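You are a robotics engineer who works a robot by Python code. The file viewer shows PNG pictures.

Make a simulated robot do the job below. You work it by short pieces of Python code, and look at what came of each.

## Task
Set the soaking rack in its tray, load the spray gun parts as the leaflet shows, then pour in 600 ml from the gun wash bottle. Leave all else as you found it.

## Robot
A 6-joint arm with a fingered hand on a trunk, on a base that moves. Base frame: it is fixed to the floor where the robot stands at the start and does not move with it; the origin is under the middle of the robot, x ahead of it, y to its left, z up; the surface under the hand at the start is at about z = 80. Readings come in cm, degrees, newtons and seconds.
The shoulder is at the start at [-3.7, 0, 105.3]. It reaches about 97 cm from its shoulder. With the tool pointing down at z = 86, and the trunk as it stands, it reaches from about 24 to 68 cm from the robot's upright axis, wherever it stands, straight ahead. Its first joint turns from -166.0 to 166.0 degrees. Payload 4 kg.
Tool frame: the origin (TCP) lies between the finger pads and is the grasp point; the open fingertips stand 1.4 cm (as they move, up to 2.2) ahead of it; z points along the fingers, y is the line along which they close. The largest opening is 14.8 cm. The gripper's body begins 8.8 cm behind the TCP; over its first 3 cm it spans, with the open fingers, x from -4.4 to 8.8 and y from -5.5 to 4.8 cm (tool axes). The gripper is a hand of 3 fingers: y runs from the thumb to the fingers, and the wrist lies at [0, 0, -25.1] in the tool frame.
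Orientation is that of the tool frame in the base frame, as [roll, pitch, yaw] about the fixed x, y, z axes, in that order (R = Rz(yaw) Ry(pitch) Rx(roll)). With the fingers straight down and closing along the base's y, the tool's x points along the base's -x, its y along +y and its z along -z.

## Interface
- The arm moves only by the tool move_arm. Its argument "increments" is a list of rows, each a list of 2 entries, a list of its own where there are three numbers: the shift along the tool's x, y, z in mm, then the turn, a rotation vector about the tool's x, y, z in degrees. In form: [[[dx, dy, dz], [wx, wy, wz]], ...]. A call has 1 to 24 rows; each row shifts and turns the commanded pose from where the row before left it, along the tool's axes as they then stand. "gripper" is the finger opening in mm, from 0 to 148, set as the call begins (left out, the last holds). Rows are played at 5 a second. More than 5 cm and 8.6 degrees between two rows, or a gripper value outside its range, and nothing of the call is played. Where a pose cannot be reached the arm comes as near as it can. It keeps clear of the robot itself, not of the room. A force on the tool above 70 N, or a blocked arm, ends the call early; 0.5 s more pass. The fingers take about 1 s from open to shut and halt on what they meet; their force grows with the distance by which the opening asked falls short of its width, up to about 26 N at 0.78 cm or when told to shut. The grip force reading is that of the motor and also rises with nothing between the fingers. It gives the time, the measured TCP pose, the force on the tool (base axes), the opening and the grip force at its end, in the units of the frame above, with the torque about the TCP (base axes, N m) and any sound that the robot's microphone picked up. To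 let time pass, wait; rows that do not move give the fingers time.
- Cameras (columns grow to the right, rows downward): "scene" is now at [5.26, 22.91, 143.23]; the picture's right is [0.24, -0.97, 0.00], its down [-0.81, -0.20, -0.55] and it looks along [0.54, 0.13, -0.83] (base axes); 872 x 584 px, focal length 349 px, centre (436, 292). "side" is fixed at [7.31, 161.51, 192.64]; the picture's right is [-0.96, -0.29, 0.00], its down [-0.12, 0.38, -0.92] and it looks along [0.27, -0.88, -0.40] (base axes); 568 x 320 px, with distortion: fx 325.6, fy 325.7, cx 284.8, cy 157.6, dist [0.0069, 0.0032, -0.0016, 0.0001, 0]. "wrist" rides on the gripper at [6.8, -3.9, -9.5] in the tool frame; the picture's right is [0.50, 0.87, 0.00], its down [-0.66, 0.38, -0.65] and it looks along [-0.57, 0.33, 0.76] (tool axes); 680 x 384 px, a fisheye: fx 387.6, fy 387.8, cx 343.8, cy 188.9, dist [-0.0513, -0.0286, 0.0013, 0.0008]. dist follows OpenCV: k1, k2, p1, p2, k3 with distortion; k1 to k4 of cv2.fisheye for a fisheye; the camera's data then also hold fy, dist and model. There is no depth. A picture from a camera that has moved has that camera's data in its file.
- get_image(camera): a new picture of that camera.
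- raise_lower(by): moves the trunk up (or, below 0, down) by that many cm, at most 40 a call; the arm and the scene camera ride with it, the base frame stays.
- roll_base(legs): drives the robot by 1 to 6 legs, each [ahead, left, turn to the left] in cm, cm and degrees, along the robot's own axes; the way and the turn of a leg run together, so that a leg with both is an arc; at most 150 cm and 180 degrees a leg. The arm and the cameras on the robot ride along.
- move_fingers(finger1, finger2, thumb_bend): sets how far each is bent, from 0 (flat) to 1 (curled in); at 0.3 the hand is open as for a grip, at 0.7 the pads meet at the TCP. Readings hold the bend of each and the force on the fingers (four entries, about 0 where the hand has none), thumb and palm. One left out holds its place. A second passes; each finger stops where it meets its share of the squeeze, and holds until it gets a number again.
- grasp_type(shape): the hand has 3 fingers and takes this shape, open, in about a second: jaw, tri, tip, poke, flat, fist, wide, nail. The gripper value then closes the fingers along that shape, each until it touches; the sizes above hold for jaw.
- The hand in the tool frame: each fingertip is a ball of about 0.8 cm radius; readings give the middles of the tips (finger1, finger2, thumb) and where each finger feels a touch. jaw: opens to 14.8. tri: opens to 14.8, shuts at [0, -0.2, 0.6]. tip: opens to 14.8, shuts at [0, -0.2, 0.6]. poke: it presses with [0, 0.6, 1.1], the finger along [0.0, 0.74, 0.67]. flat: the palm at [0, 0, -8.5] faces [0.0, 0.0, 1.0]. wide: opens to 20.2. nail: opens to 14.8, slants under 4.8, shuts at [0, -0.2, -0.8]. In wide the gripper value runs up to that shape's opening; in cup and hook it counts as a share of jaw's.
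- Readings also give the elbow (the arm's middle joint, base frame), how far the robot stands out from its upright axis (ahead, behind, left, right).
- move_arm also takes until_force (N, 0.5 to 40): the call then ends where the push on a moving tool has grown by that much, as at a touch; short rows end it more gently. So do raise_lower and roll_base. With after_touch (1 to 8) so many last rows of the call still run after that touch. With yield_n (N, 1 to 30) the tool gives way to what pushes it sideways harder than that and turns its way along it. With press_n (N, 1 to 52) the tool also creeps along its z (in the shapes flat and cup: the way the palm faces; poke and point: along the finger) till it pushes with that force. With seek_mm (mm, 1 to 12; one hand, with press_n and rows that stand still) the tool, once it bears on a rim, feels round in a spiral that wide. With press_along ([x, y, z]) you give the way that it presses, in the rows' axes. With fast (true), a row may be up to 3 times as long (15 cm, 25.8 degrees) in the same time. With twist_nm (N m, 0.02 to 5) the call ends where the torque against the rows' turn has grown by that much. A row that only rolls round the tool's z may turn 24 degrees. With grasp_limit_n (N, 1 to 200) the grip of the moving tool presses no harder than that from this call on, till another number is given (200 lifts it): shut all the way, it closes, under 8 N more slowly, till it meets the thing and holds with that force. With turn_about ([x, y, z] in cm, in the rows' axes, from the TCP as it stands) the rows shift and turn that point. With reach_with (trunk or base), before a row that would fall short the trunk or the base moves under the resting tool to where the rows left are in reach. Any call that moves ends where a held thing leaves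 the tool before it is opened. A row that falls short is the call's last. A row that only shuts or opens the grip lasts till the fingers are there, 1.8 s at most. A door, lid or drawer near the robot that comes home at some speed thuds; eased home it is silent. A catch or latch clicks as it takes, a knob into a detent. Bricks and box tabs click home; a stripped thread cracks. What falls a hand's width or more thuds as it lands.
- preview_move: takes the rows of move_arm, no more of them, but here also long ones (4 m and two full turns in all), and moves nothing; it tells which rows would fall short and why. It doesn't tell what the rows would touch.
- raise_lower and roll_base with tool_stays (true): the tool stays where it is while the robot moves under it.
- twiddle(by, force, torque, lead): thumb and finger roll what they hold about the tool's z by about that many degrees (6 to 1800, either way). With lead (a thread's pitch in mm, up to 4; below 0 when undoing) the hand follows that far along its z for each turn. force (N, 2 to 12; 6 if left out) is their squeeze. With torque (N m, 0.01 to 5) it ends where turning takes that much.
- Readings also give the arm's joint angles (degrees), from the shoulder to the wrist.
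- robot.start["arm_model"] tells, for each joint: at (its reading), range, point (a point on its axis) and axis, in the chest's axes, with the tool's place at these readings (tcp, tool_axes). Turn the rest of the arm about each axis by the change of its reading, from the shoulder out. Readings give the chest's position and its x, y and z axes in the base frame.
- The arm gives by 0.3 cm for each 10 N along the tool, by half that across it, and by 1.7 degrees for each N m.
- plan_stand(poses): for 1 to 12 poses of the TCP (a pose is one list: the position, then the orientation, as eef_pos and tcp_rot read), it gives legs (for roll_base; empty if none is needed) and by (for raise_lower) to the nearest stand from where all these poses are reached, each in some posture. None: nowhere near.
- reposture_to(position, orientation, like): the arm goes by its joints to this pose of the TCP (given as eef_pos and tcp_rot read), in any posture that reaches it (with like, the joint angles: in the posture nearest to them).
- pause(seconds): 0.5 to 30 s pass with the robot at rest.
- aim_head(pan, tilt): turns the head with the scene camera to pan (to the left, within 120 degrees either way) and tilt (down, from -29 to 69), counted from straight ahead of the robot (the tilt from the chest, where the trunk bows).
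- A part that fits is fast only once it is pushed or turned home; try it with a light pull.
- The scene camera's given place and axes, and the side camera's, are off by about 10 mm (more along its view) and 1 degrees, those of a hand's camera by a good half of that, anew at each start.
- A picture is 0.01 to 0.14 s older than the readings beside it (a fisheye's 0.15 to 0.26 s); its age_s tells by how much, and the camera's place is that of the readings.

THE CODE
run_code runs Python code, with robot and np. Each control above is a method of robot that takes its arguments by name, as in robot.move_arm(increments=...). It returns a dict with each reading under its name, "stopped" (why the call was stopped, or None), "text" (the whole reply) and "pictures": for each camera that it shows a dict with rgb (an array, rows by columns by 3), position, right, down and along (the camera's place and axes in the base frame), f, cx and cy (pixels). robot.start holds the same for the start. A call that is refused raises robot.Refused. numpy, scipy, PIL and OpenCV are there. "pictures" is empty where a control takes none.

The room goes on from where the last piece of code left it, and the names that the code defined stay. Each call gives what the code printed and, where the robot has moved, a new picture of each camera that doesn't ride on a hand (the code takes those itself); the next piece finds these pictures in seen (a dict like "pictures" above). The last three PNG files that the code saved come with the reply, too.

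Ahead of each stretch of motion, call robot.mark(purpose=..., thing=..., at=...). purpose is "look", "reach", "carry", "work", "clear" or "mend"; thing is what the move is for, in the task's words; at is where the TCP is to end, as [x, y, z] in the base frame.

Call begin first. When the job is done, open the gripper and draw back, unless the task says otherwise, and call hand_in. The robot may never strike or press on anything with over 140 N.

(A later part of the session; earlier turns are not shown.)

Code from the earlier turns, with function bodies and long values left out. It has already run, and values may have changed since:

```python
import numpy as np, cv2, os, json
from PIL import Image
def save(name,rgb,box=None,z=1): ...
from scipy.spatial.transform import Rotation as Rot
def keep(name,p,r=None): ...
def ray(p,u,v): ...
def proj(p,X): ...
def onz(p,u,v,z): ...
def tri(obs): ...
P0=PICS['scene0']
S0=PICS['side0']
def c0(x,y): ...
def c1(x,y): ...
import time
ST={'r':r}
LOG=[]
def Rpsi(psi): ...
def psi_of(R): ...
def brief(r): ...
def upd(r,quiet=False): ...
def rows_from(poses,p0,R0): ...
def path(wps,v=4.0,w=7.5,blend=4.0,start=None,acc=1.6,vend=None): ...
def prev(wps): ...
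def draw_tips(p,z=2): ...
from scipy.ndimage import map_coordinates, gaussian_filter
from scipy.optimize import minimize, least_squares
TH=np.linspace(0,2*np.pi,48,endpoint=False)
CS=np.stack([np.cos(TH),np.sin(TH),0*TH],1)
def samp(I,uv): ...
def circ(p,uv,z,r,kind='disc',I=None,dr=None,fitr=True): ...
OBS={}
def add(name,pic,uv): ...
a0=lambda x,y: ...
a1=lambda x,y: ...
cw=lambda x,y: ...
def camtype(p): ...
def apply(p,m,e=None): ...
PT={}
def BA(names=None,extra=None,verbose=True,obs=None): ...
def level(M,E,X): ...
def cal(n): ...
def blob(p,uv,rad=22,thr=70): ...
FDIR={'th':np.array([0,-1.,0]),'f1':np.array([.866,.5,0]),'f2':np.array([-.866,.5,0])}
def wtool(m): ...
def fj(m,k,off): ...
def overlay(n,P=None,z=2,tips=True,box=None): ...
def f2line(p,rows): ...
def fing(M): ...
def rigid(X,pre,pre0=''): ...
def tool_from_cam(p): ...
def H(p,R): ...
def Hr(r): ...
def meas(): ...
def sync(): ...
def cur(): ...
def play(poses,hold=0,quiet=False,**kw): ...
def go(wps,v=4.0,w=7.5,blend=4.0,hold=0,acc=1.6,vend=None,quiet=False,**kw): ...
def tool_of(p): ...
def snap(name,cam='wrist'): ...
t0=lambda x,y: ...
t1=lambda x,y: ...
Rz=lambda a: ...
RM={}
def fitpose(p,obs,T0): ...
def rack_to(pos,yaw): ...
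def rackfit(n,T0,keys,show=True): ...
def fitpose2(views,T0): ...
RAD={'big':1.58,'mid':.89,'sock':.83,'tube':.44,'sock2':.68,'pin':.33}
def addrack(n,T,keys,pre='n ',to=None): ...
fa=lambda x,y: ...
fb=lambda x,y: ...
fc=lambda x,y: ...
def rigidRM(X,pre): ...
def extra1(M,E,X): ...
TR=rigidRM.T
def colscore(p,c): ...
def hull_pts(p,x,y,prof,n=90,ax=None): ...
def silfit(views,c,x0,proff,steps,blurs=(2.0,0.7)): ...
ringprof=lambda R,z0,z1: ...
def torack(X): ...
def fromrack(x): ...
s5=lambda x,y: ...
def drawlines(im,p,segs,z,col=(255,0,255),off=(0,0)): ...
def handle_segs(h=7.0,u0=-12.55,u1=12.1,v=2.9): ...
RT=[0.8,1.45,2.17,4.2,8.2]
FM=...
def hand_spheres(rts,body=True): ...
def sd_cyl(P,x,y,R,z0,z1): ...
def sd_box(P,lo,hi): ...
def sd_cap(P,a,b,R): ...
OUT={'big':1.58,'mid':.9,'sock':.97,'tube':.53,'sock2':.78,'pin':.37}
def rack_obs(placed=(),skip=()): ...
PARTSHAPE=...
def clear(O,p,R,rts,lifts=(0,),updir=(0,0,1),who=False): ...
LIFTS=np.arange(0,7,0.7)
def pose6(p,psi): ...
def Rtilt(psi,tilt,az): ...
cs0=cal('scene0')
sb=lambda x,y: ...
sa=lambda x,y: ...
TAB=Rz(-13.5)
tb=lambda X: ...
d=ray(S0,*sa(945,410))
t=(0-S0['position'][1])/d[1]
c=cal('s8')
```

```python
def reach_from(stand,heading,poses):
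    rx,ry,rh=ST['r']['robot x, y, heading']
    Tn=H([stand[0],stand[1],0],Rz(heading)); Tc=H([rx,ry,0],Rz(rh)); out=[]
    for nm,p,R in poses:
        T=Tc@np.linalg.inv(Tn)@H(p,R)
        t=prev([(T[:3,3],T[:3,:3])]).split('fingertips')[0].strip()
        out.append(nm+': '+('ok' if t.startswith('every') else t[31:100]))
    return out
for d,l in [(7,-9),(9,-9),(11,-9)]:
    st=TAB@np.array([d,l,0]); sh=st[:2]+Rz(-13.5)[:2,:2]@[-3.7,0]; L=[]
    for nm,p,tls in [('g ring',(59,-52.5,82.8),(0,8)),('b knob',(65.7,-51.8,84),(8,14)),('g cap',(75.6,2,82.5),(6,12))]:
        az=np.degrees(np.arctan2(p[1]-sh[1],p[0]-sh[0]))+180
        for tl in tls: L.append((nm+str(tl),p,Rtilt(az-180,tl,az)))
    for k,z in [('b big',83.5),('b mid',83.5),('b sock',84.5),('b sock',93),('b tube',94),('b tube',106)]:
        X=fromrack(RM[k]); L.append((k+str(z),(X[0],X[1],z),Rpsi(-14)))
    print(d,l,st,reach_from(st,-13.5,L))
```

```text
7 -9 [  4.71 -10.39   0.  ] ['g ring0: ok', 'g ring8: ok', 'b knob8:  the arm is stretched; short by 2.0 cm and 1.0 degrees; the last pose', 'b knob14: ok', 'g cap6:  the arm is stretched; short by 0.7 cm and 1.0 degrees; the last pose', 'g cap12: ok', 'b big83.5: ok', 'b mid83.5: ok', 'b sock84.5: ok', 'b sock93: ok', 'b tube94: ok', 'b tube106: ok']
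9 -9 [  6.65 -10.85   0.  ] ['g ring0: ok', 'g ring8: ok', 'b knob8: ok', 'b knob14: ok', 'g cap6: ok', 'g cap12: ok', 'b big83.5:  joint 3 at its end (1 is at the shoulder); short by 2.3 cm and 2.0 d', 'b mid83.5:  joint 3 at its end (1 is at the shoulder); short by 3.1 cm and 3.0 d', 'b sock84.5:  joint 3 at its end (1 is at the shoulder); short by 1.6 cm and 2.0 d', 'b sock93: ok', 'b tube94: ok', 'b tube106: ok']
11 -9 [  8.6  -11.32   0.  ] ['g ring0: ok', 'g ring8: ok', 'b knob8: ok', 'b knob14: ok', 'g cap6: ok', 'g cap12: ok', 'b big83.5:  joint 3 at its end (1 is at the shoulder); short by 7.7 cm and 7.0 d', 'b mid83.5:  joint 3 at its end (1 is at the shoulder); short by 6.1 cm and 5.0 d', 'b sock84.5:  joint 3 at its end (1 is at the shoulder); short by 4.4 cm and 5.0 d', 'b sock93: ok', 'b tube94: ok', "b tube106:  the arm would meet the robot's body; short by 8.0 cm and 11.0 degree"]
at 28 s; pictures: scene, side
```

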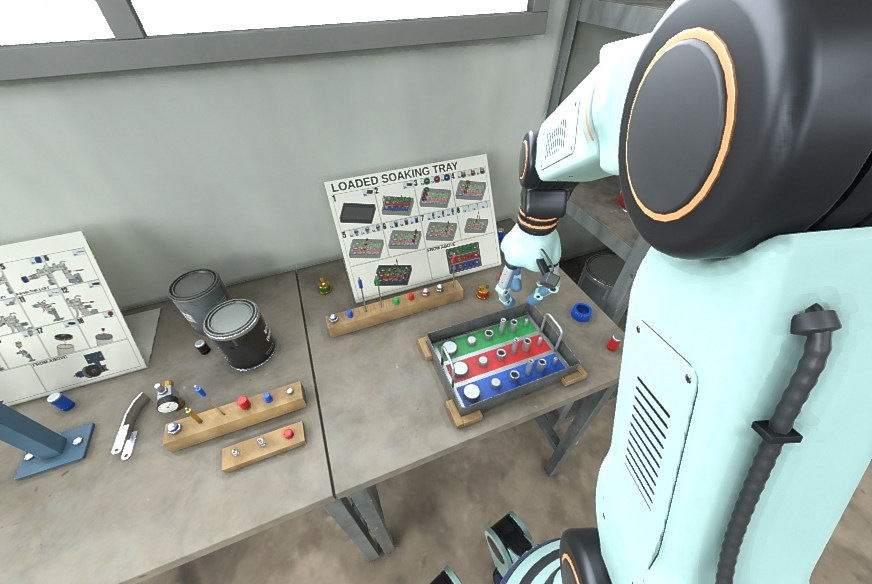

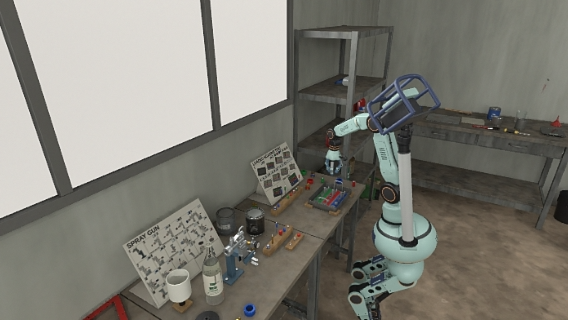

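```python
def best(fn,grids,n=3):
    import itertools
    res=[(fn(*g),g) for g in itertools.product(*grids)]; res.sort(key=lambda x:-x[0][0]); return res[:n]
LIFTS=np.arange(0,7,0.9)
t_=time.time()
for col,placed in [('r',[]),('g',['r big']),('b',['r big'])]:
    k=col+' big'; O=rack_obs(placed,skip=[k]); O={a:b for a,b in O.items() if not a.endswith(('pin','sock2','tube')) and not a.startswith('h+') and a!='wall+u' and a!='plate'}
    def outside(psi,tl,az,rise=0.5):
        R=Rtilt(psi,tl,az); tips=np.array([R@(FDIR[n]*2.9+[0,0,.55]) for n in FDIR]); c=tips.mean(0)
        p=np.array([RM[k][0]-c[0],RM[k][1]-c[1],2.55-.45+rise-tips[:,2].max()])
        return clear(O,p,R,3.2,LIFTS,who=True)
    print(col,'outside',best(outside,[range(0,360,10),(6,12),range(-90,91,45)]))
    def pinch(psi,tl,az,inside='th',rise=0.2):
        R=Rtilt(psi,tl,az); v=R@FDIR[inside]; v[2]=0; v/=np.linalg.norm(v); tips=np.array([R@(FDIR[n]*1.3+[0,0,.55]) for n in FDIR]); c=tips.mean(0)
        p=np.array([RM[k][0]-c[0]-2.15*v[0],RM[k][1]-c[1]-2.15*v[1],2.55-.5+rise-tips[:,2].max()])
        return clear(O,p,R,1.7,LIFTS,who=True)
    for ins in ('th','f2'):
        print(col,'pinch',ins,best(pinch,[range(0,360,10),(0,),(0,),(ins,)],2),best(pinch,[range(0,360,10),(8,),range(-90,91,45),(ins,)],2))
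print(time.time()-t_)
```

```text
r outside [((0.06, 'h-12_0', 'f1'), (0, 12, 0)), ((0.06, 'h-12_0', 'f2'), (120, 12, 0)), ((0.06, 'h-12_4', 'f2'), (240, 12, 0))]
r pinch th [((0.42, 'g big', 'f1'), (10, 0, 0, 'th')), ((0.42, 'b big', 'f2'), (230, 0, 0, 'th'))] [((0.51, 'h-12_1', 'th'), (250, 8, 45, 'th')), ((0.51, 'h-12_3', 'th'), (350, 8, -45, 'th'))]
r pinch f2 [((0.42, 'b big', 'f1'), (110, 0, 0, 'f2')), ((0.42, 'g big', 'th'), (250, 0, 0, 'f2'))] [((0.55, 'h-12_0', 'th'), (260, 8, 0, 'f2')), ((0.54, 'h-12_1', 'f2'), (130, 8, 45, 'f2'))]
g outside [((-0.58, 'part r big 0', 'f2'), (250, 6, -45)), ((-0.58, 'wall+v', 'th'), (250, 12, 0)), ((-0.58, 'part r big 0', 'f2'), (260, 12, 45))]
g pinch th [((0.4, 'part r big 0', 'f2'), (280, 0, 0, 'th')), ((0.05, 'wall+v', 'f1'), (290, 0, 0, 'th'))] [((0.39, 'wall+v', 'f1'), (290, 8, -90, 'th')), ((0.31, 'g mid', 'f1'), (280, 8, 90, 'th'))]
g pinch f2 [((0.63, 'wall+v', 'th'), (170, 0, 0, 'f2')), ((0.4, 'part r big 0', 'f1'), (160, 0, 0, 'f2'))] [((0.77, 'g mid', 'th'), (170, 8, -90, 'f2')), ((0.68, 'g mid', 'th'), (170, 8, -45, 'f2'))]
b outside [((-0.45, 'wall-v', 'th'), (350, 6, 0)), ((-0.45, 'part r big 0', 'f1'), (350, 12, 0)), ((-0.53, 'wall-v', 'f2'), (230, 6, 90))]
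b pinch th [((0.4, 'part r big 0', 'f1'), (320, 0, 0, 'th')), ((0.19, 'wall-v', 'f2'), (310, 0, 0, 'th'))] [((0.52, 'wall-v', 'f2'), (310, 8, 90, 'th')), ((0.33, 'wall-v', 'f2'), (310, 8, 45, 'th'))]
b pinch f2 [((0.49, 'b mid', 'f1'), (200, 0, 0, 'f2')), ((0.19, 'wall-v', 'f1'), (190, 0, 0, 'f2'))] [((0.52, 'wall-v', 'f1'), (190, 8, 90, 'f2')), ((0.4, 'part r big 0', 'th'), (200, 8, 90, 'f2'))]
4.316380977630615
at 28 s; pictures: none, as the robot has not moved
```

```python
robot.mark(purpose='reach',thing='red retaining ring',at=[48.9,-40.2,82.6])
r=upd(robot.roll_base(legs=[[4.0,-9.6,0]])); print(r['robot x, y, heading'],r['chest position'],r['stands out'])
time.sleep(0.5); print(sync()[0])
W9=snap('w9'); P9=snap('s9','scene')
KNOWN={**{k:fromrack(v) for k,v in RM.items()},**{k:PT[k] for k in ['rknob top','rneedle foot','blue noz','blue needle top','tray far left']},'rring':[51.1,-40.2,82.5],'gring':[59.1,-52.5,82.5],'bring':[31.4,-46.5,82.5]}
overlay('w9',KNOWN,tips=False).save('a.png')
overlay('s9',KNOWN,z=4,tips=False,box=(280,200,600,440)).save('b.png')
```

```text
t 30.0 p [37.14, -32.51, 99.85] psi -29.7 zax [-0.005, 0.005, -1.0] F [-1.0, 0.2, -0.4] T [0.03, 0.01, 0.0] w 2.76 g 0.1 ff [0.0, 0.0, 0.0]   
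[4.06, -9.44, 0.1] [-2.58, -9.48, 105.87] [39.0, 30.8, 36.0, 28.8]
[ 37.06 -32.38  99.84]
at 30 s; pictures: scene, side, a.png, b.png
```

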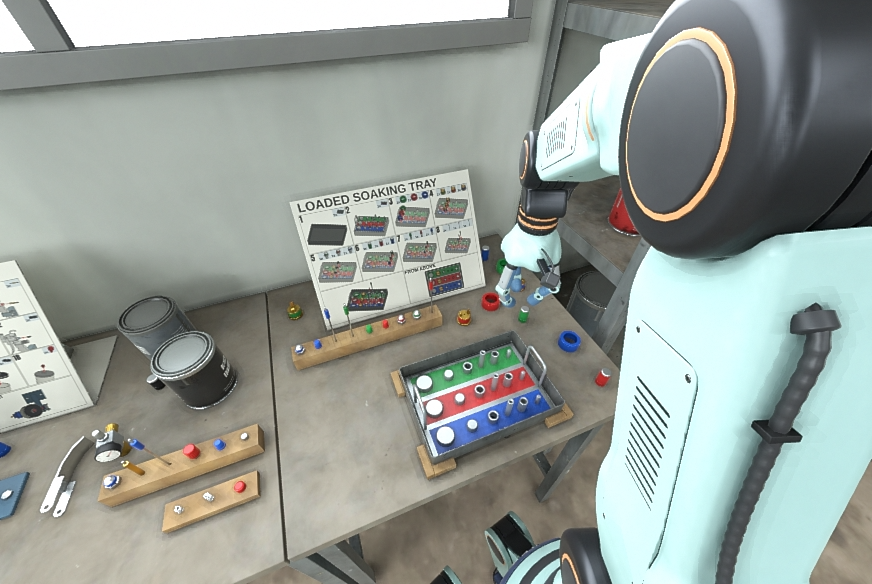

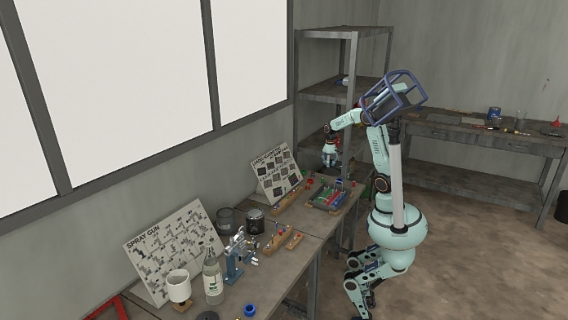

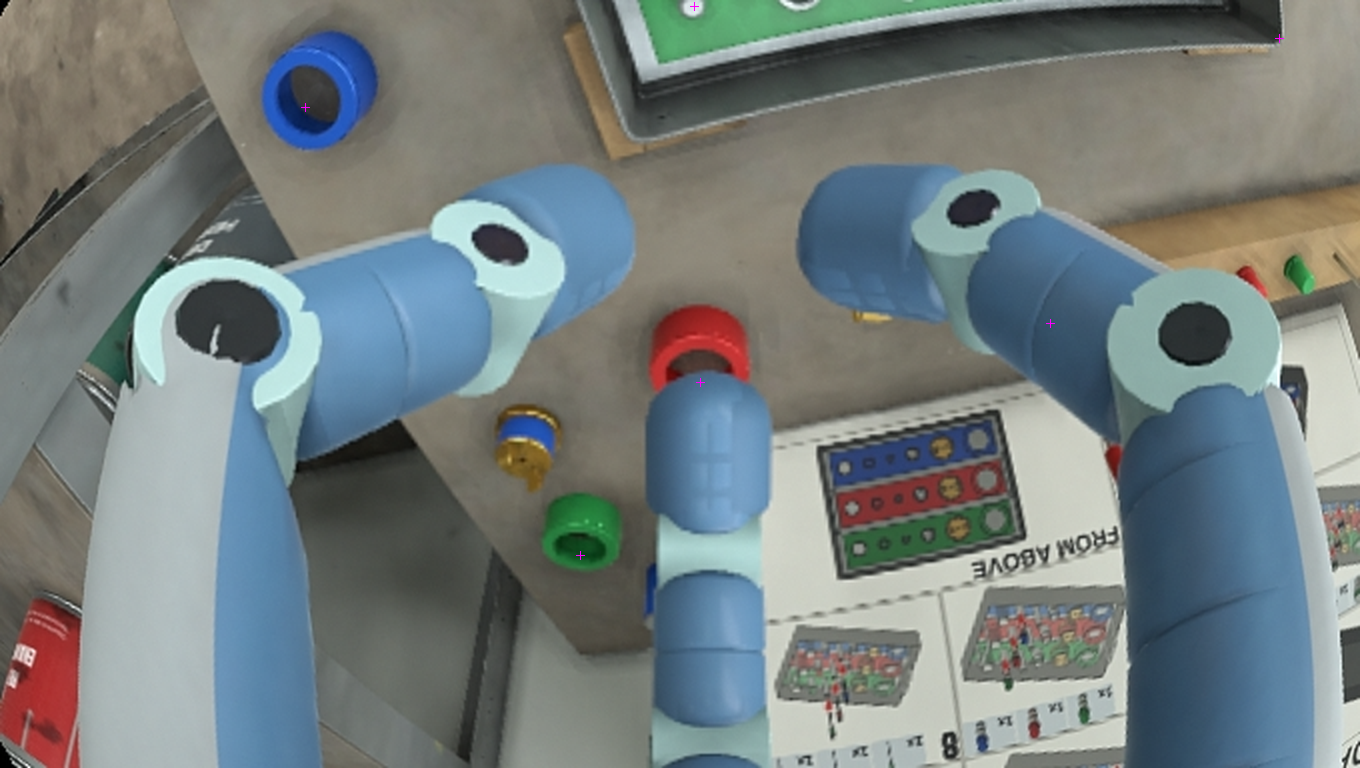

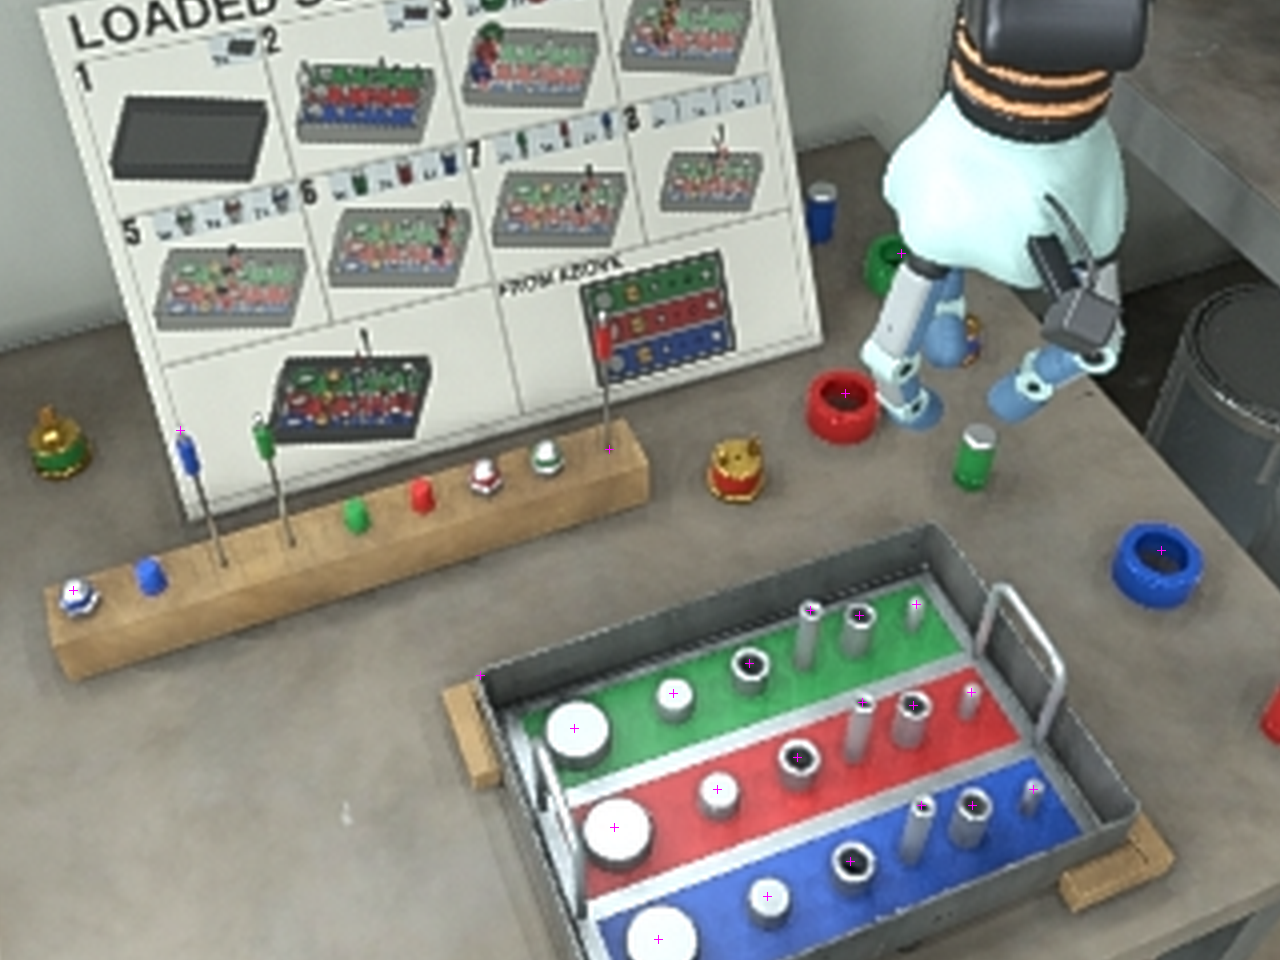

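```python
Ts=rackfit('s9',TR,[c+' '+t for c in 'grb' for t in ('mid','sock','sock2')]+['b big','g big'])
addrack('s9',Ts,[c+' '+t for c in 'grb' for t in ('mid','sock','sock2','tube')]+['b big','g big','r big'])
for k in ['gknob top','rring top','gring top']: OBS.pop(k)
BA(extra=extra1); rigidRM(PT,'n '); TR=rigidRM.T; TRi=np.linalg.inv(TR); print(TR[:3,3],np.degrees(np.arctan2(TR[1,0],TR[0,0])))
for c,xy,vs in [('r',(51,-40.2),['w8','scene1','scene0','s9']),('g',(59,-52.5),['w8','scene1','w9']),('b',(31.4,-46.5),['scene1','w9','s9'])]:
    print(c,silfit([cal(v) for v in vs],c,[*xy,2.3,80,82.4],lambda x:ringprof(*x[2:]),[.3,.3,.1,.2,.2]))
save('a.png',W9['rgb'][::-1,::-1],(100,0,310,190),6)
save('b.png',W9['rgb'],(120,5,200,85),8)
```

```text
s9 [ 33.22 -21.28  80.86] [   0.17    0.08 -104.22] [0.1, -0.0, -0.0, -0.0, 0.0, 0.1, 0.0, -0.0, -0.0, -0.0, -0.0, 0.0, 0.2, 0.1, -0.1, -0.1, -0.0, 0.0, -0.1, 0.1, -0.1, 0.0]
cost 57.98559818717116 n 274
w [-0.34  0.48  1.44 -0.32 -0.13  0.08] [0.04 0.12 0.12 0.15 0.16 0.11]
s [ 0.23 -0.18 -0.75  0.21 -0.12  0.2 ] [0.19 0.26 0.17 0.2  0.16 0.12]
s9 err [ 0.    0.    0.01  0.01 -0.02  0.  ] rms 0.10 []
scene0 err [-0.   -0.   -0.01 -0.01  0.    0.01] rms 0.32 []
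scene1 err [-0.   -0.    0.    0.    0.01 -0.01] rms 0.23 []
w1 err [-0.01  0.01 -0.    0.03  0.02  0.13] rms 0.33 []
w2 err [-0.04  0.01 -0.05 -0.03  0.13  0.  ] rms 0.49 []
w3 err [ 0.06 -0.    0.06  0.11  0.01 -0.05] rms 0.26 []
w8 err [-0.01 -0.01 -0.01 -0.06  0.07  0.04] rms 0.10 []
wrist0 err [ 0.01 -0.01 -0.   -0.07 -0.05 -0.1 ] rms 0.24 []
[ 33.21 -21.17  81.05] -104.30503742745177
r (array([ 51.22, -40.29,   2.32,  79.8 ,  82.39]), np.float64(0.3473447492622892))
g (array([ 58.94, -52.38,   2.22,  79.9 ,  82.42]), np.float64(0.31248154300091757))
b (array([ 31.24, -46.09,   2.23,  80.39,  82.94]), np.float64(0.40543660585641206))
at 30 s; pictures: a.png, b.png
```

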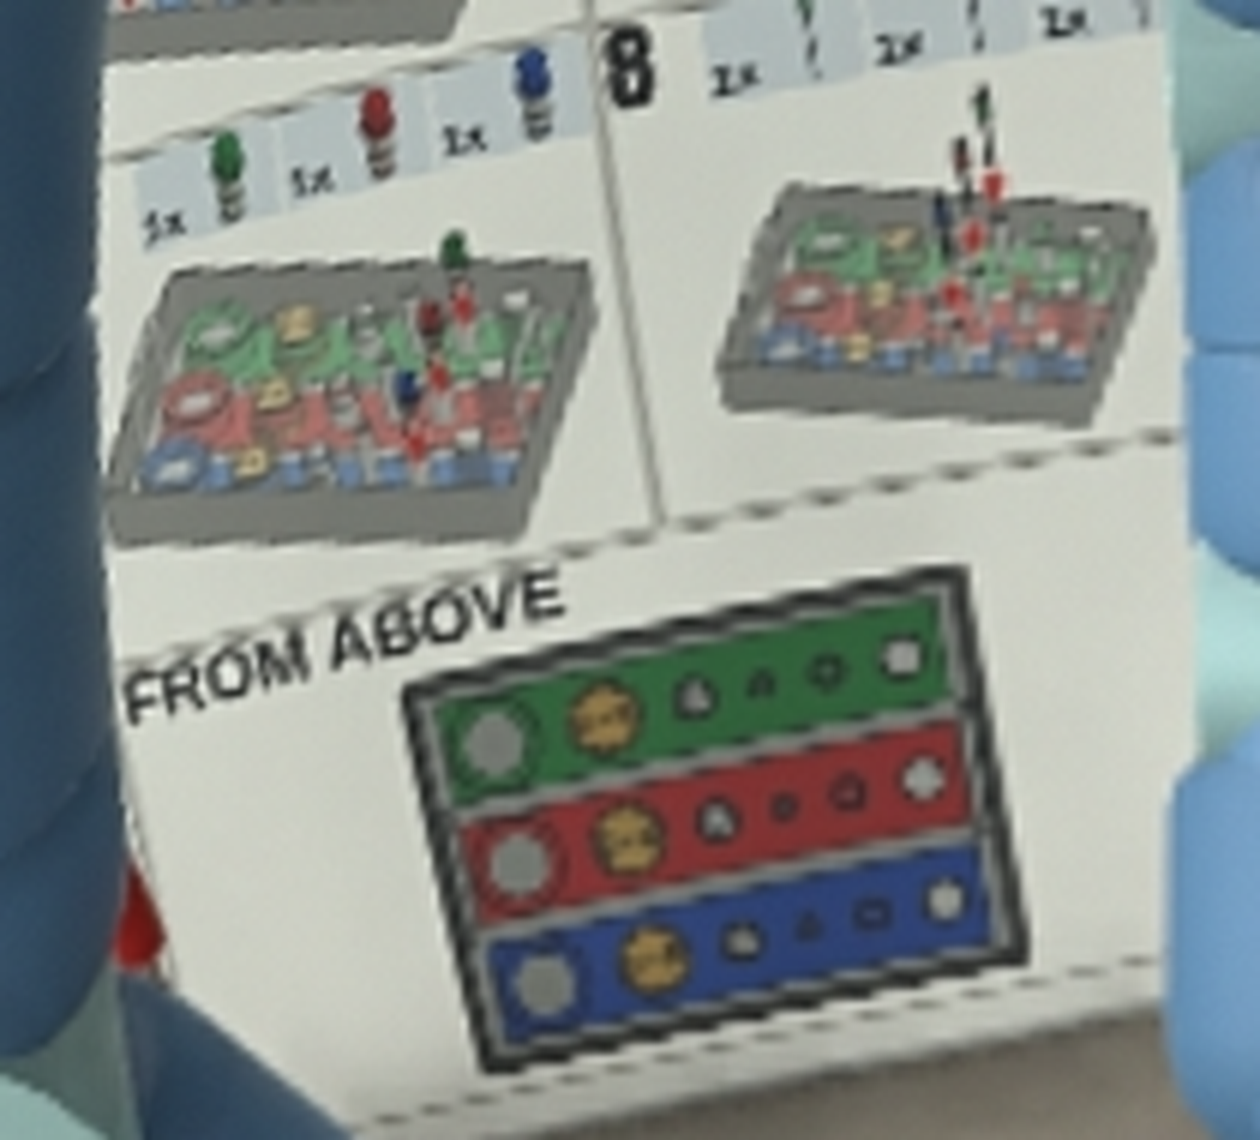

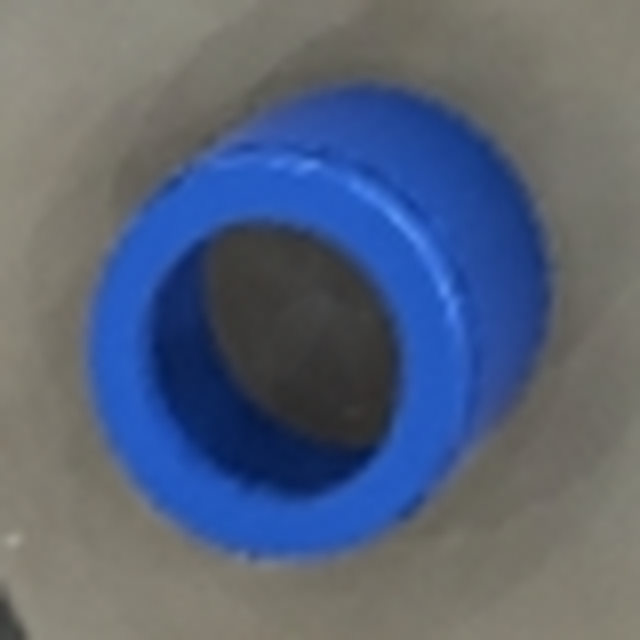

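```python
def fmask(p,rts=None,grow=0.12):
    t,R=p['raw']; rts=rts or [np.hypot(*f[:2]) for f in p['fingertips']]
    S,Rr,L=hand_spheres(rts,body=False); m=np.zeros(p['rgb'].shape[:2],np.uint8)
    for s_,r_ in zip(S@R.T+t,Rr):
        d=s_-p['position']; n=np.linalg.norm(d); d/=n; a=np.cross(d,[0.3,0.2,1.]); a/=np.linalg.norm(a); b=np.cross(d,a)
        q=proj(p,s_+(r_+grow)*(np.outer(np.cos(TH[::3]),a)+np.outer(np.sin(TH[::3]),b)))
        if np.abs(q).max()<3000: cv2.fillConvexPoly(m,np.round(q).astype(np.int32),1)
    return m
def colscore(p,c):
    I=p['rgb'].astype(float)+1; R_,G_,B_=I[...,0],I[...,1],I[...,2]; s_=I.sum(2)+40
    v={'r':R_-np.maximum(G_,B_),'g':G_-np.maximum(R_,B_),'b':B_-G_,'y':(R_+G_)/2-B_}[c]
    return np.clip(v/s_*3,0,0.6)
def silfit(views,c,x0,proff,steps,blurs=(3.0,1.0),masks=None):
    x=np.array(x0,float)
    masks=masks or [1-fmask(p).astype(float) if camtype(p)=='w' and 'raw' in p else np.ones(p['rgb'].shape[:2]) for p in views]
    for m in masks: m[:2]=0; m[-2:]=0; m[:,:2]=0; m[:,-2:]=0
    for b in blurs:
        Ss=[(p,gaussian_filter(colscore(p,c),b if camtype(p)=='w' else b*.6),gaussian_filter(m,1.0),max(b if camtype(p)=='w' else b*.6,.8)) for p,m in zip(views,masks)]
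        W_=[samp(m,hull_pts(p,x[0],x[1],proff(x))[0]) for p,S,m,d in Ss]
        def f(x):
            tot=0
            for (p,S,m,d) in Ss:
                pt,nr=hull_pts(p,x[0],x[1],proff(x)); w_=samp(m,pt); tot+=np.sum(w_*(samp(S,pt-d*nr)-samp(S,pt+d*nr)))/max(w_.sum(),15)
            return -tot
        x=minimize(f,x,method='Nelder-Mead',options={'initial_simplex':np.vstack([x,x+np.diag(steps)*b/3]),'xatol':2e-3,'fatol':1e-5,'maxiter':1500}).x
    return x,round(-f(x)/len(views),3)
def drawprof(im,p,xy,prof,z,col=(255,255,0),R=None):
    for zz,r_ in prof:
        C=np.array([xy[0],xy[1],zz])+r_*CS if R is None else xy+(np.array([0,0,zz])+r_*CS)@R.T
        q=np.round((proj(p,C)+.5)*z-.5).astype(np.int32)
        for u in q: 
            if 0<=u[0]<im.shape[1] and 0<=u[1]<im.shape[0]: cv2.circle(im,tuple(int(a) for a in u),1,col,-1)
def view(n,items,z=3,box=(200,20,520,300),name='a.png'):
    p=cal(n); im=np.array(Image.fromarray(p['rgb']).resize((p['rgb'].shape[1]*z,p['rgb'].shape[0]*z),Image.LANCZOS))
    for it in items: drawprof(im,p,it[0],it[1],z,*it[2:])
    Image.fromarray(im[box[1]*z:box[3]*z,box[0]*z:box[2]*z]).save(name)
def udir(a): return np.array([np.cos(np.radians(a)),np.sin(np.radians(a)),0])
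ring=np.array([51.15,-40.22,0]); psi=-10
tc=ring-2.25*udir(psi)
robot.mark(purpose='reach',thing='red retaining ring',at=[tc[0],tc[1],82.55])
r=go([(tc+[0,0,91],psi),(tc+[0,0,86],psi)],gripper=26,hold=1,vend=1.0)
W=snap('w10'); print(W['raw'][0])
x,sc=silfit([cal('w10')],'r',ring[:2],lambda x:ringprof(2.3,79.9,82.45),[.3,.3]); print(x,sc)
view('w10',[(x,[(79.9,2.25),(82.45,2.2),(82.45,1.5)])])
```

```text
t 32.2 p [48.99, -39.86, 85.93] psi -10.0 zax [-0.004, -0.002, -1.0] F [-1.7, 0.2, -0.3] T [0.04, -0.01, -0.02] w 2.54 g 0.0 ff [0.0, 0.0, 0.0]   ["joints allow a turn about the tool's z of: [260.0, -80.0]"]
[ 49.01 -39.92  86.03]
[ 51.07 -40.14] 0.236
at 32 s; pictures: scene, side, a.png
```

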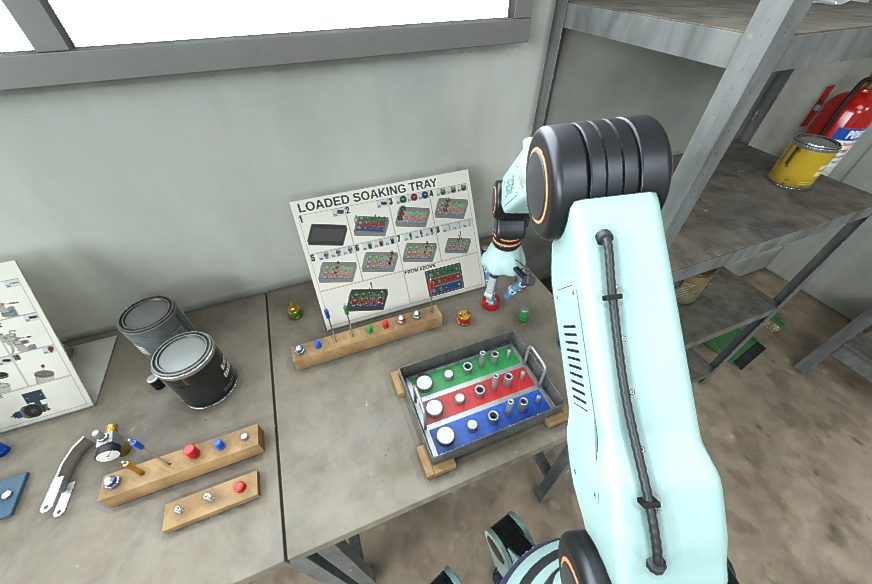

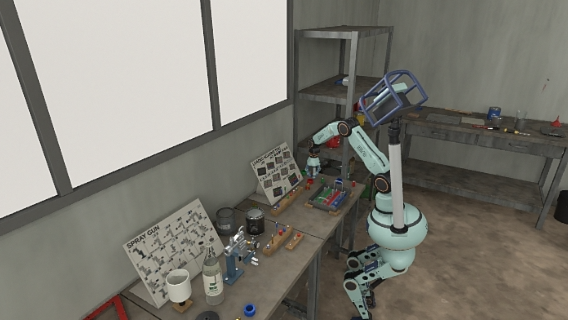

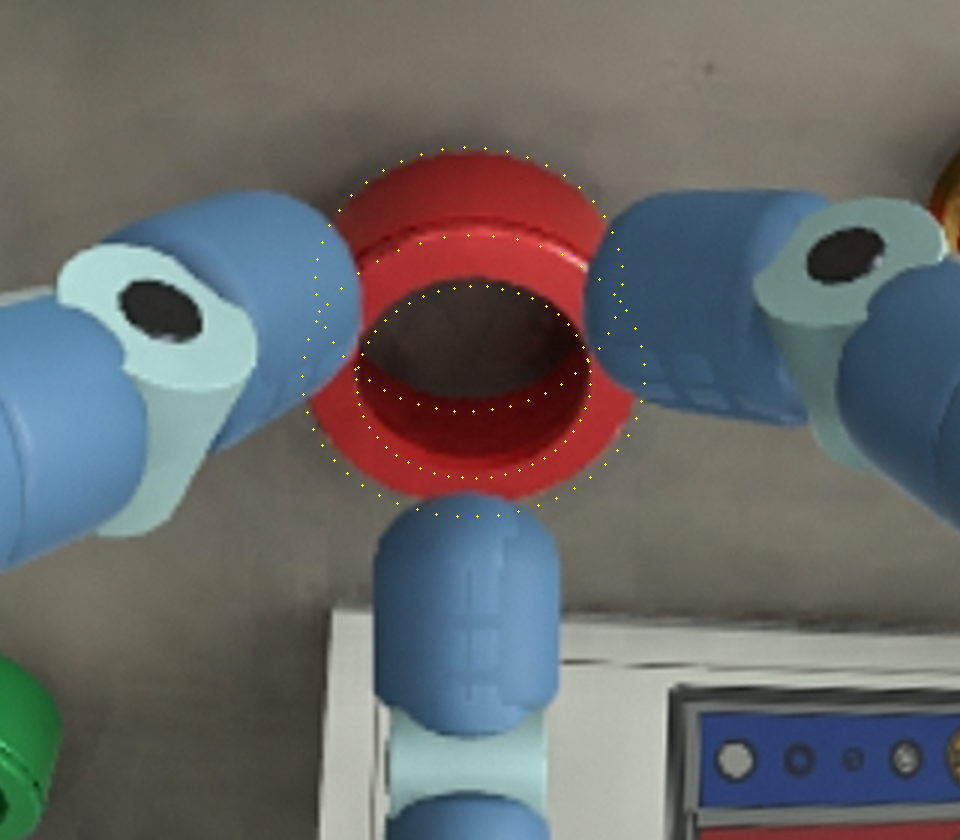

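```python
v3=lambda x,y,box=(200,20),z=3:(box[0]+(x+.5)/z-.5,box[1]+(y+.5)/z-.5)
c=cal('w10')
E={'hole':[(475,276),(475,469),(400,298),(550,298),(400,443),(550,443)],'bot':[(472,152),(340,208),(606,216),(400,165),(545,167)],'top':[(311,400),(633,400),(400,485),(545,485),(345,450),(602,448)]}
def f(x):
    res=[]
    for k,z_,r_ in [('hole',x[2],x[3]),('bot',79.9,x[4]),('top',x[2]-.1,x[4]-.05)]:
        for q in E[k]: X=onz(c,*v3(*q),z_); res.append(np.hypot(X[0]-x[0],X[1]-x[1])-r_)
    return res
o=least_squares(f,[51.1,-40.1,82.4,1.5,2.3]); print(o.x,np.round(o.fun,2))
X=onz(c,*v3(475,398),79.9); print('bore',np.hypot(X[0]-o.x[0],X[1]-o.x[1]))
```

```text
[ 51.13 -40.13  82.12   1.52   2.25] [-0.01  0.04  0.   -0.01 -0.03  0.01 -0.03  0.04  0.03  0.   -0.01  0.02 -0.01 -0.02 -0.01 -0.01 -0.01]
bore 1.9499802731780083
at 32 s; pictures: none, as the robot has not moved
```

```python
ring=np.array([51.13,-40.13,0]); tc=ring-2.2*udir(psi)
r=go([(tc+[0,0,84.3],psi),(tc+[0,0,82.2],psi)],v=1.2,acc=0.7,vend=0.4,blend=0.5,until_force=4)
if not r['stopped']:
    r=play([cur()],hold=3,gripper=0,grasp_limit_n=10); print(r['fingertips'])
    W=snap('w11'); print(W['raw'][0])
    view('w11',[(ring[:2],[(79.9,2.25),(82.12,2.2),(82.12,1.52)])],box=(200,60,520,340))
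```

```text
t 34.2 p [49.06, -39.81, 82.42] psi -10.0 zax [-0.001, -0.001, -1.0] F [0.1, 1.3, 0.9] T [0.01, -0.03, 0.0] w 2.53 g 0.0 ff [0.1, 1.6, 0.0]   ['touch: [-, [-3.26, 1.85, 0.0], -]', "joints allow a turn about the tool's z of: [260.0, -80.0]"]
t 35.7 p [49.08, -39.82, 82.38] psi -10.0 zax [-0.002, -0.003, -1.0] F [-0.3, 1.1, 0.0] T [-0.02, 0.03, 0.0] w 0.59 g 9.3 ff [7.2, 8.2, 0.0]   ['mean force: [0.0, 0.07, 0.26]', 'touch: [[0.15, 0.23, 0.41], [-0.53, 0.3, 0.27], [-0.07, -0.29, 0.44]]', "joints allow a turn about the tool's z of: [260.0, -80.0]"]
[[0.66, 0.35, 0.41], [-0.86, 0.46, 0.48], [-0.06, -0.8, 0.52]]
[ 49.01 -39.93  82.4 ]
at 36 s; pictures: scene, side, a.png
```

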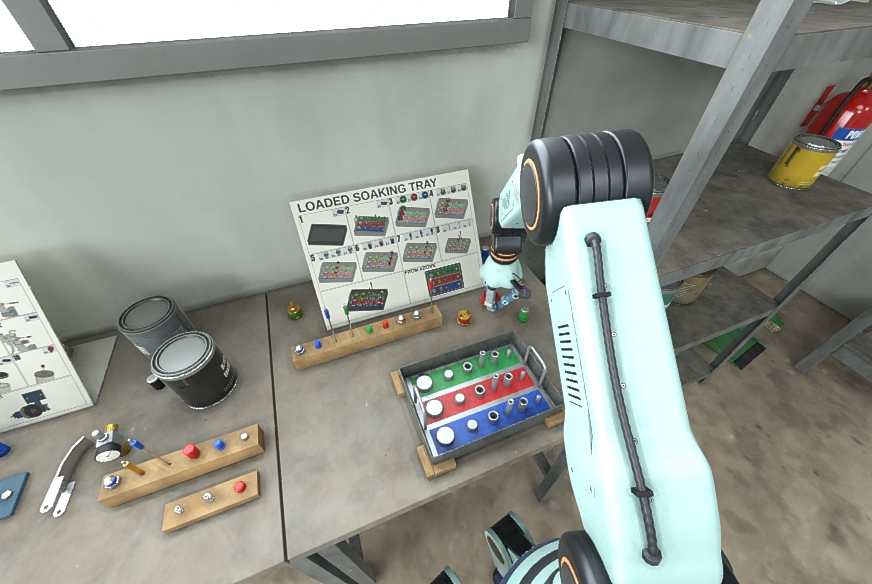

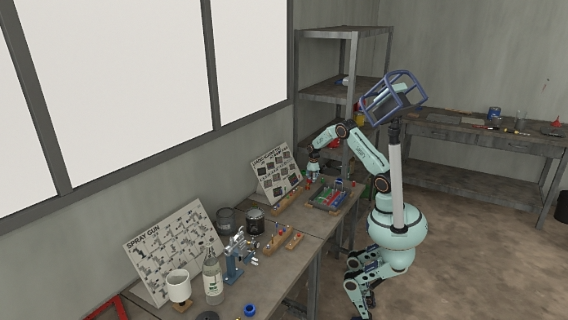

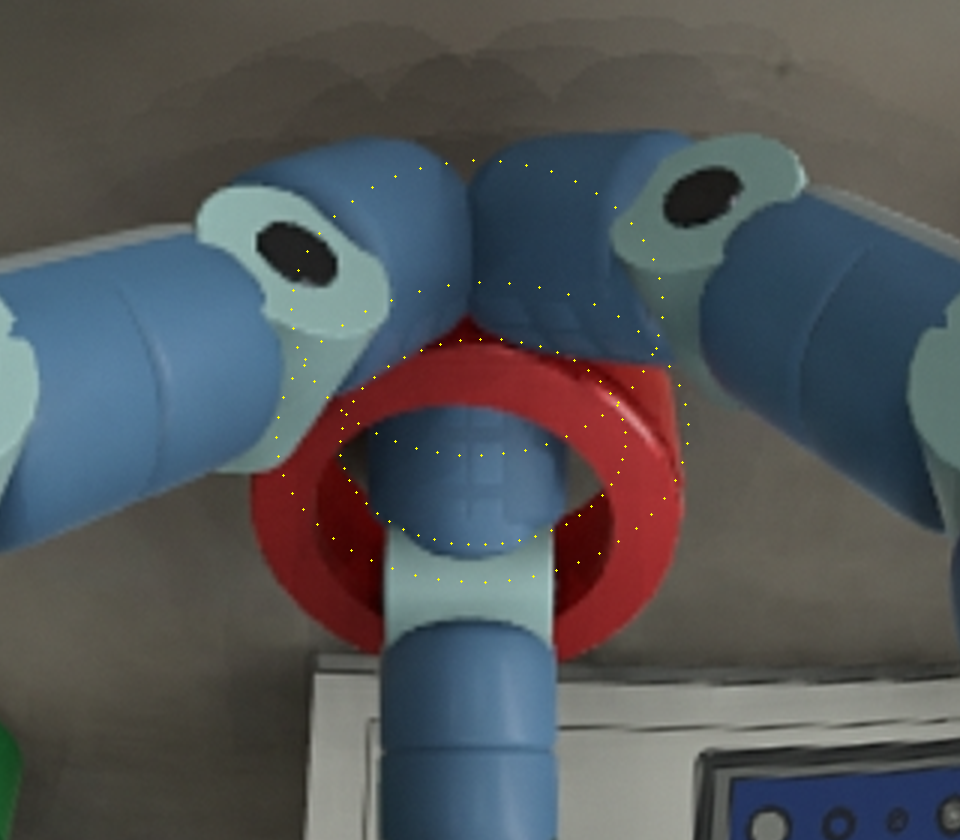

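```python
def planefit(c,E,T0,fix=None):
    """E: list of (z in part, radius, [uv]); fits centre and tilt of a round part"""
    def un(x): return T0[:3,3]+x[:3],Rot.from_rotvec([x[3],x[4],0]).as_matrix()@T0[:3,:3]
    def f(x):
        t,R=un(x); res=[]
        for z_,r_,uvs in E:
            o_=t+R[:,2]*z_
            for uv in uvs:
                d=ray(c,*uv); s_=((o_-c['position'])@R[:,2])/(d@R[:,2]); res.append((np.linalg.norm(c['position']+s_*d-o_)-r_)/0.02)
        return res+[x[3]/0.3,x[4]/0.3]
    o=least_squares(f,np.zeros(5),loss='soft_l1'); t,R=un(o.x)
    print('centre',t,'axis',R[:,2],'tilt %.1f'%np.degrees(np.arccos(R[2,2])),'rms',np.sqrt(np.mean(o.fun**2))*.02,'sd',np.sqrt(np.diag(np.linalg.inv(o.jac.T@o.jac))))
    return H(t,R)
bx=(200,60); c=cal('w11')
E=[(2.22,1.52,[v3(*q,bx) for q in [(470,405),(400,413),(345,450),(317,510),(340,575),(380,610),(560,603),(600,565),(613,520),(585,455),(535,415)]]),
   (2.15,2.2,[v3(*q,bx) for q in [(251,500),(275,585),(330,635),(375,655),(565,655),(630,620),(675,545),(600,392),(655,445)]])]
Tp=planefit(c,E,H([51.13,-40.13,80.5],np.eye(3)))
view('w11',[(Tp[:3,3],[(0,2.25),(2.15,2.2),(2.22,1.52)],(255,255,0),Tp[:3,:3])],box=(200,60,520,340))
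print(np.linalg.inv(H(*W['raw']))@Tp)
```

```text
centre [ 51.7  -40.33  80.84] axis [-0.16 -0.03  0.99] tilt 9.6 rms 0.04075985754004723 sd [0.07 0.03 0.05 0.01 0.01]
[[-0.76  0.64  0.11 -2.31]
 [ 0.63  0.76 -0.13  1.42]
 [-0.17 -0.03 -0.99  1.56]
 [ 0.    0.    0.    1.  ]]
at 36 s; pictures: a.png
```

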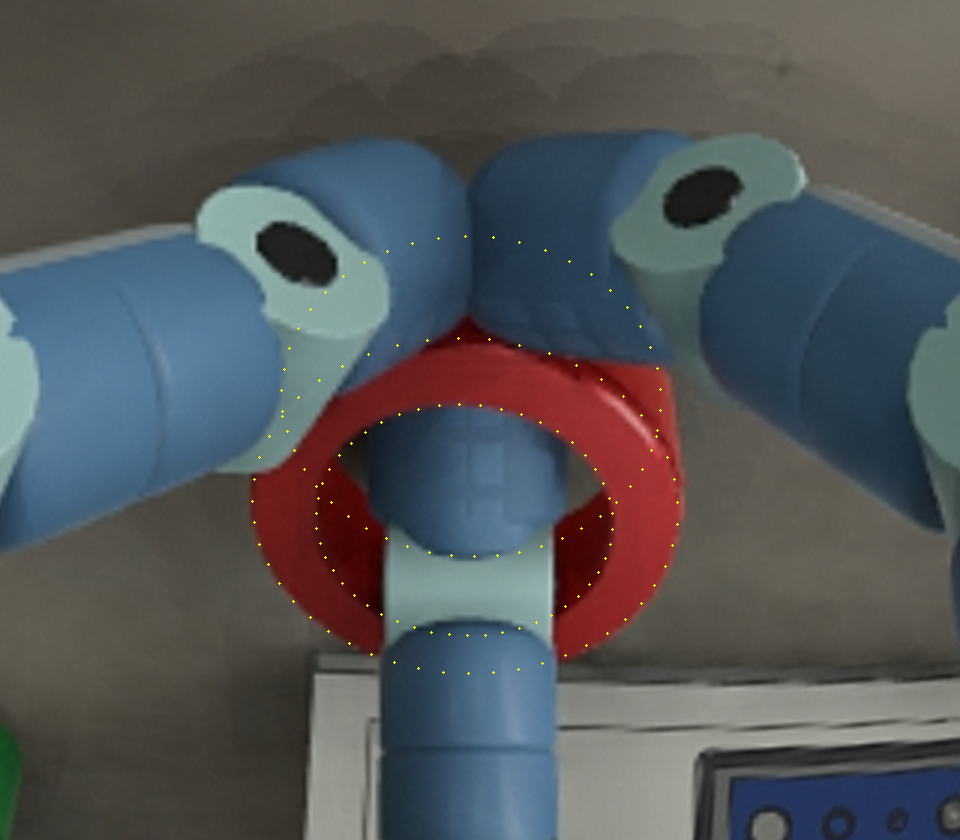

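```python
TH_PART=np.linalg.inv(H(*W['raw']))@Tp
def hand_for(THp,pos,psi,level=1.0):
    """tool pose that puts the part's origin at pos, its axis upright, finger2 toward psi"""
    R=Rpsi(psi); ax=R@THp[:3,2]; v=np.cross(ax,[0,0,1.]); s_=np.linalg.norm(v)
    if s_>1e-6: R=Rot.from_rotvec(v/s_*np.arcsin(s_)*level).as_matrix()@R
    return np.array(pos,float)-R@THp[:3,3],R
YR=np.degrees(np.arctan2(TR[1,0],TR[0,0]))
k='r big'; O=rack_obs([],skip=[k])
for lev in (1,0.6):
  print([(a,clear(O,*hand_for(TH_PART,[RM[k][0],RM[k][1],0.75],a,lev),1.8,LIFTS,who=True)) for a in (80,90,95,100,105,110,120,250,260,270)])
```

```text
[(80, (-0.91, 'h-12_3', 'f1')), (90, (-0.3, 'h-12_4', 'f1')), (95, (0.03, 'h-12_4', 'f1')), (100, (0.35, 'b big', 'f1')), (105, (0.25, 'b big', 'f1')), (110, (0.19, 'b big', 'f1')), (120, (0.01, 'h-12_1', 'f2')), (250, (0.38, 'g big', 'th')), (260, (0.28, 'h-12_0', 'th')), (270, (-0.4, 'h-12_0', 'th'))]
[(80, (-0.78, 'wall-u', 'f1')), (90, (-0.21, 'wall-u', 'f1')), (95, (0.15, 'wall-u', 'f1')), (100, (0.14, 'b big', 'f1')), (105, (0.04, 'b big', 'f1')), (110, (-0.01, 'b big', 'f1')), (120, (-0.0, 'b big', 'f1')), (250, (0.09, 'g big', 'th')), (260, (0.25, 'g big', 'th')), (270, (-0.2, 'h-12_0', 'th'))]
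at 36 s; pictures: none, as the robot has not moved
```

```python
def rackpos(k,z): return fromrack([RM[k][0],RM[k][1],z])
psi_p=103+YR
pf,Rf=hand_for(TH_PART,rackpos(k,0.75),psi_p)
robot.mark(purpose='carry',thing='red retaining ring',at=pf.tolist())
p,R=cur(); pa,Ra=hand_for(TH_PART,rackpos(k,2.2),psi_p)
r=go([([p[0],p[1],90.5],R),([pa[0],pa[1],90.5],Ra),(pa,Ra)],blend=3.5,acc=1.0,vend=0.7,hold=1)
W=snap('w12'); P=snap('s12','scene'); print(W['raw'][0],pa,r['fingertips'])
Tq=H(*W['raw'])@TH_PART; RINGP=[(0,2.25),(2.15,2.2),(2.22,1.52)]
pegs=[(rackpos(c+' '+t,0)[:2],[(TR[2,3]+RM[c+' '+t][2],RAD[t])],(255,0,255)) for c in 'grb' for t in ('big','mid')]
view('w12',[(Tq[:3,3],RINGP,(255,255,0),Tq[:3,:3])]+pegs,z=2,box=(0,0,680,384))
view('s12',[(Tq[:3,3],RINGP,(255,255,0),Tq[:3,:3])]+pegs,z=8,box=(390,350,490,450),name='b.png')
```

```text
t 39.3 p [33.26, -11.54, 85.25] psi -1.7 zax [-0.158, -0.052, -0.986] F [-0.2, 0.1, -0.4] T [0.04, 0.0, -0.03] w 0.52 g 9.7 ff [7.0, 8.9, 0.0]   ['touch: [[0.18, 0.23, 0.44], [-0.45, 0.22, 0.47], [-0.14, -0.26, 0.35]]', "joints allow a turn about the tool's z of: [220.0, -110.0]"]
[ 33.34 -11.72  85.3 ] [ 33.18 -11.68  85.22] [[0.6, 0.35, 0.39], [-0.84, 0.4, 0.48], [-0.06, -0.8, 0.52]]
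at 39 s; pictures: scene, side, a.png, b.png
```

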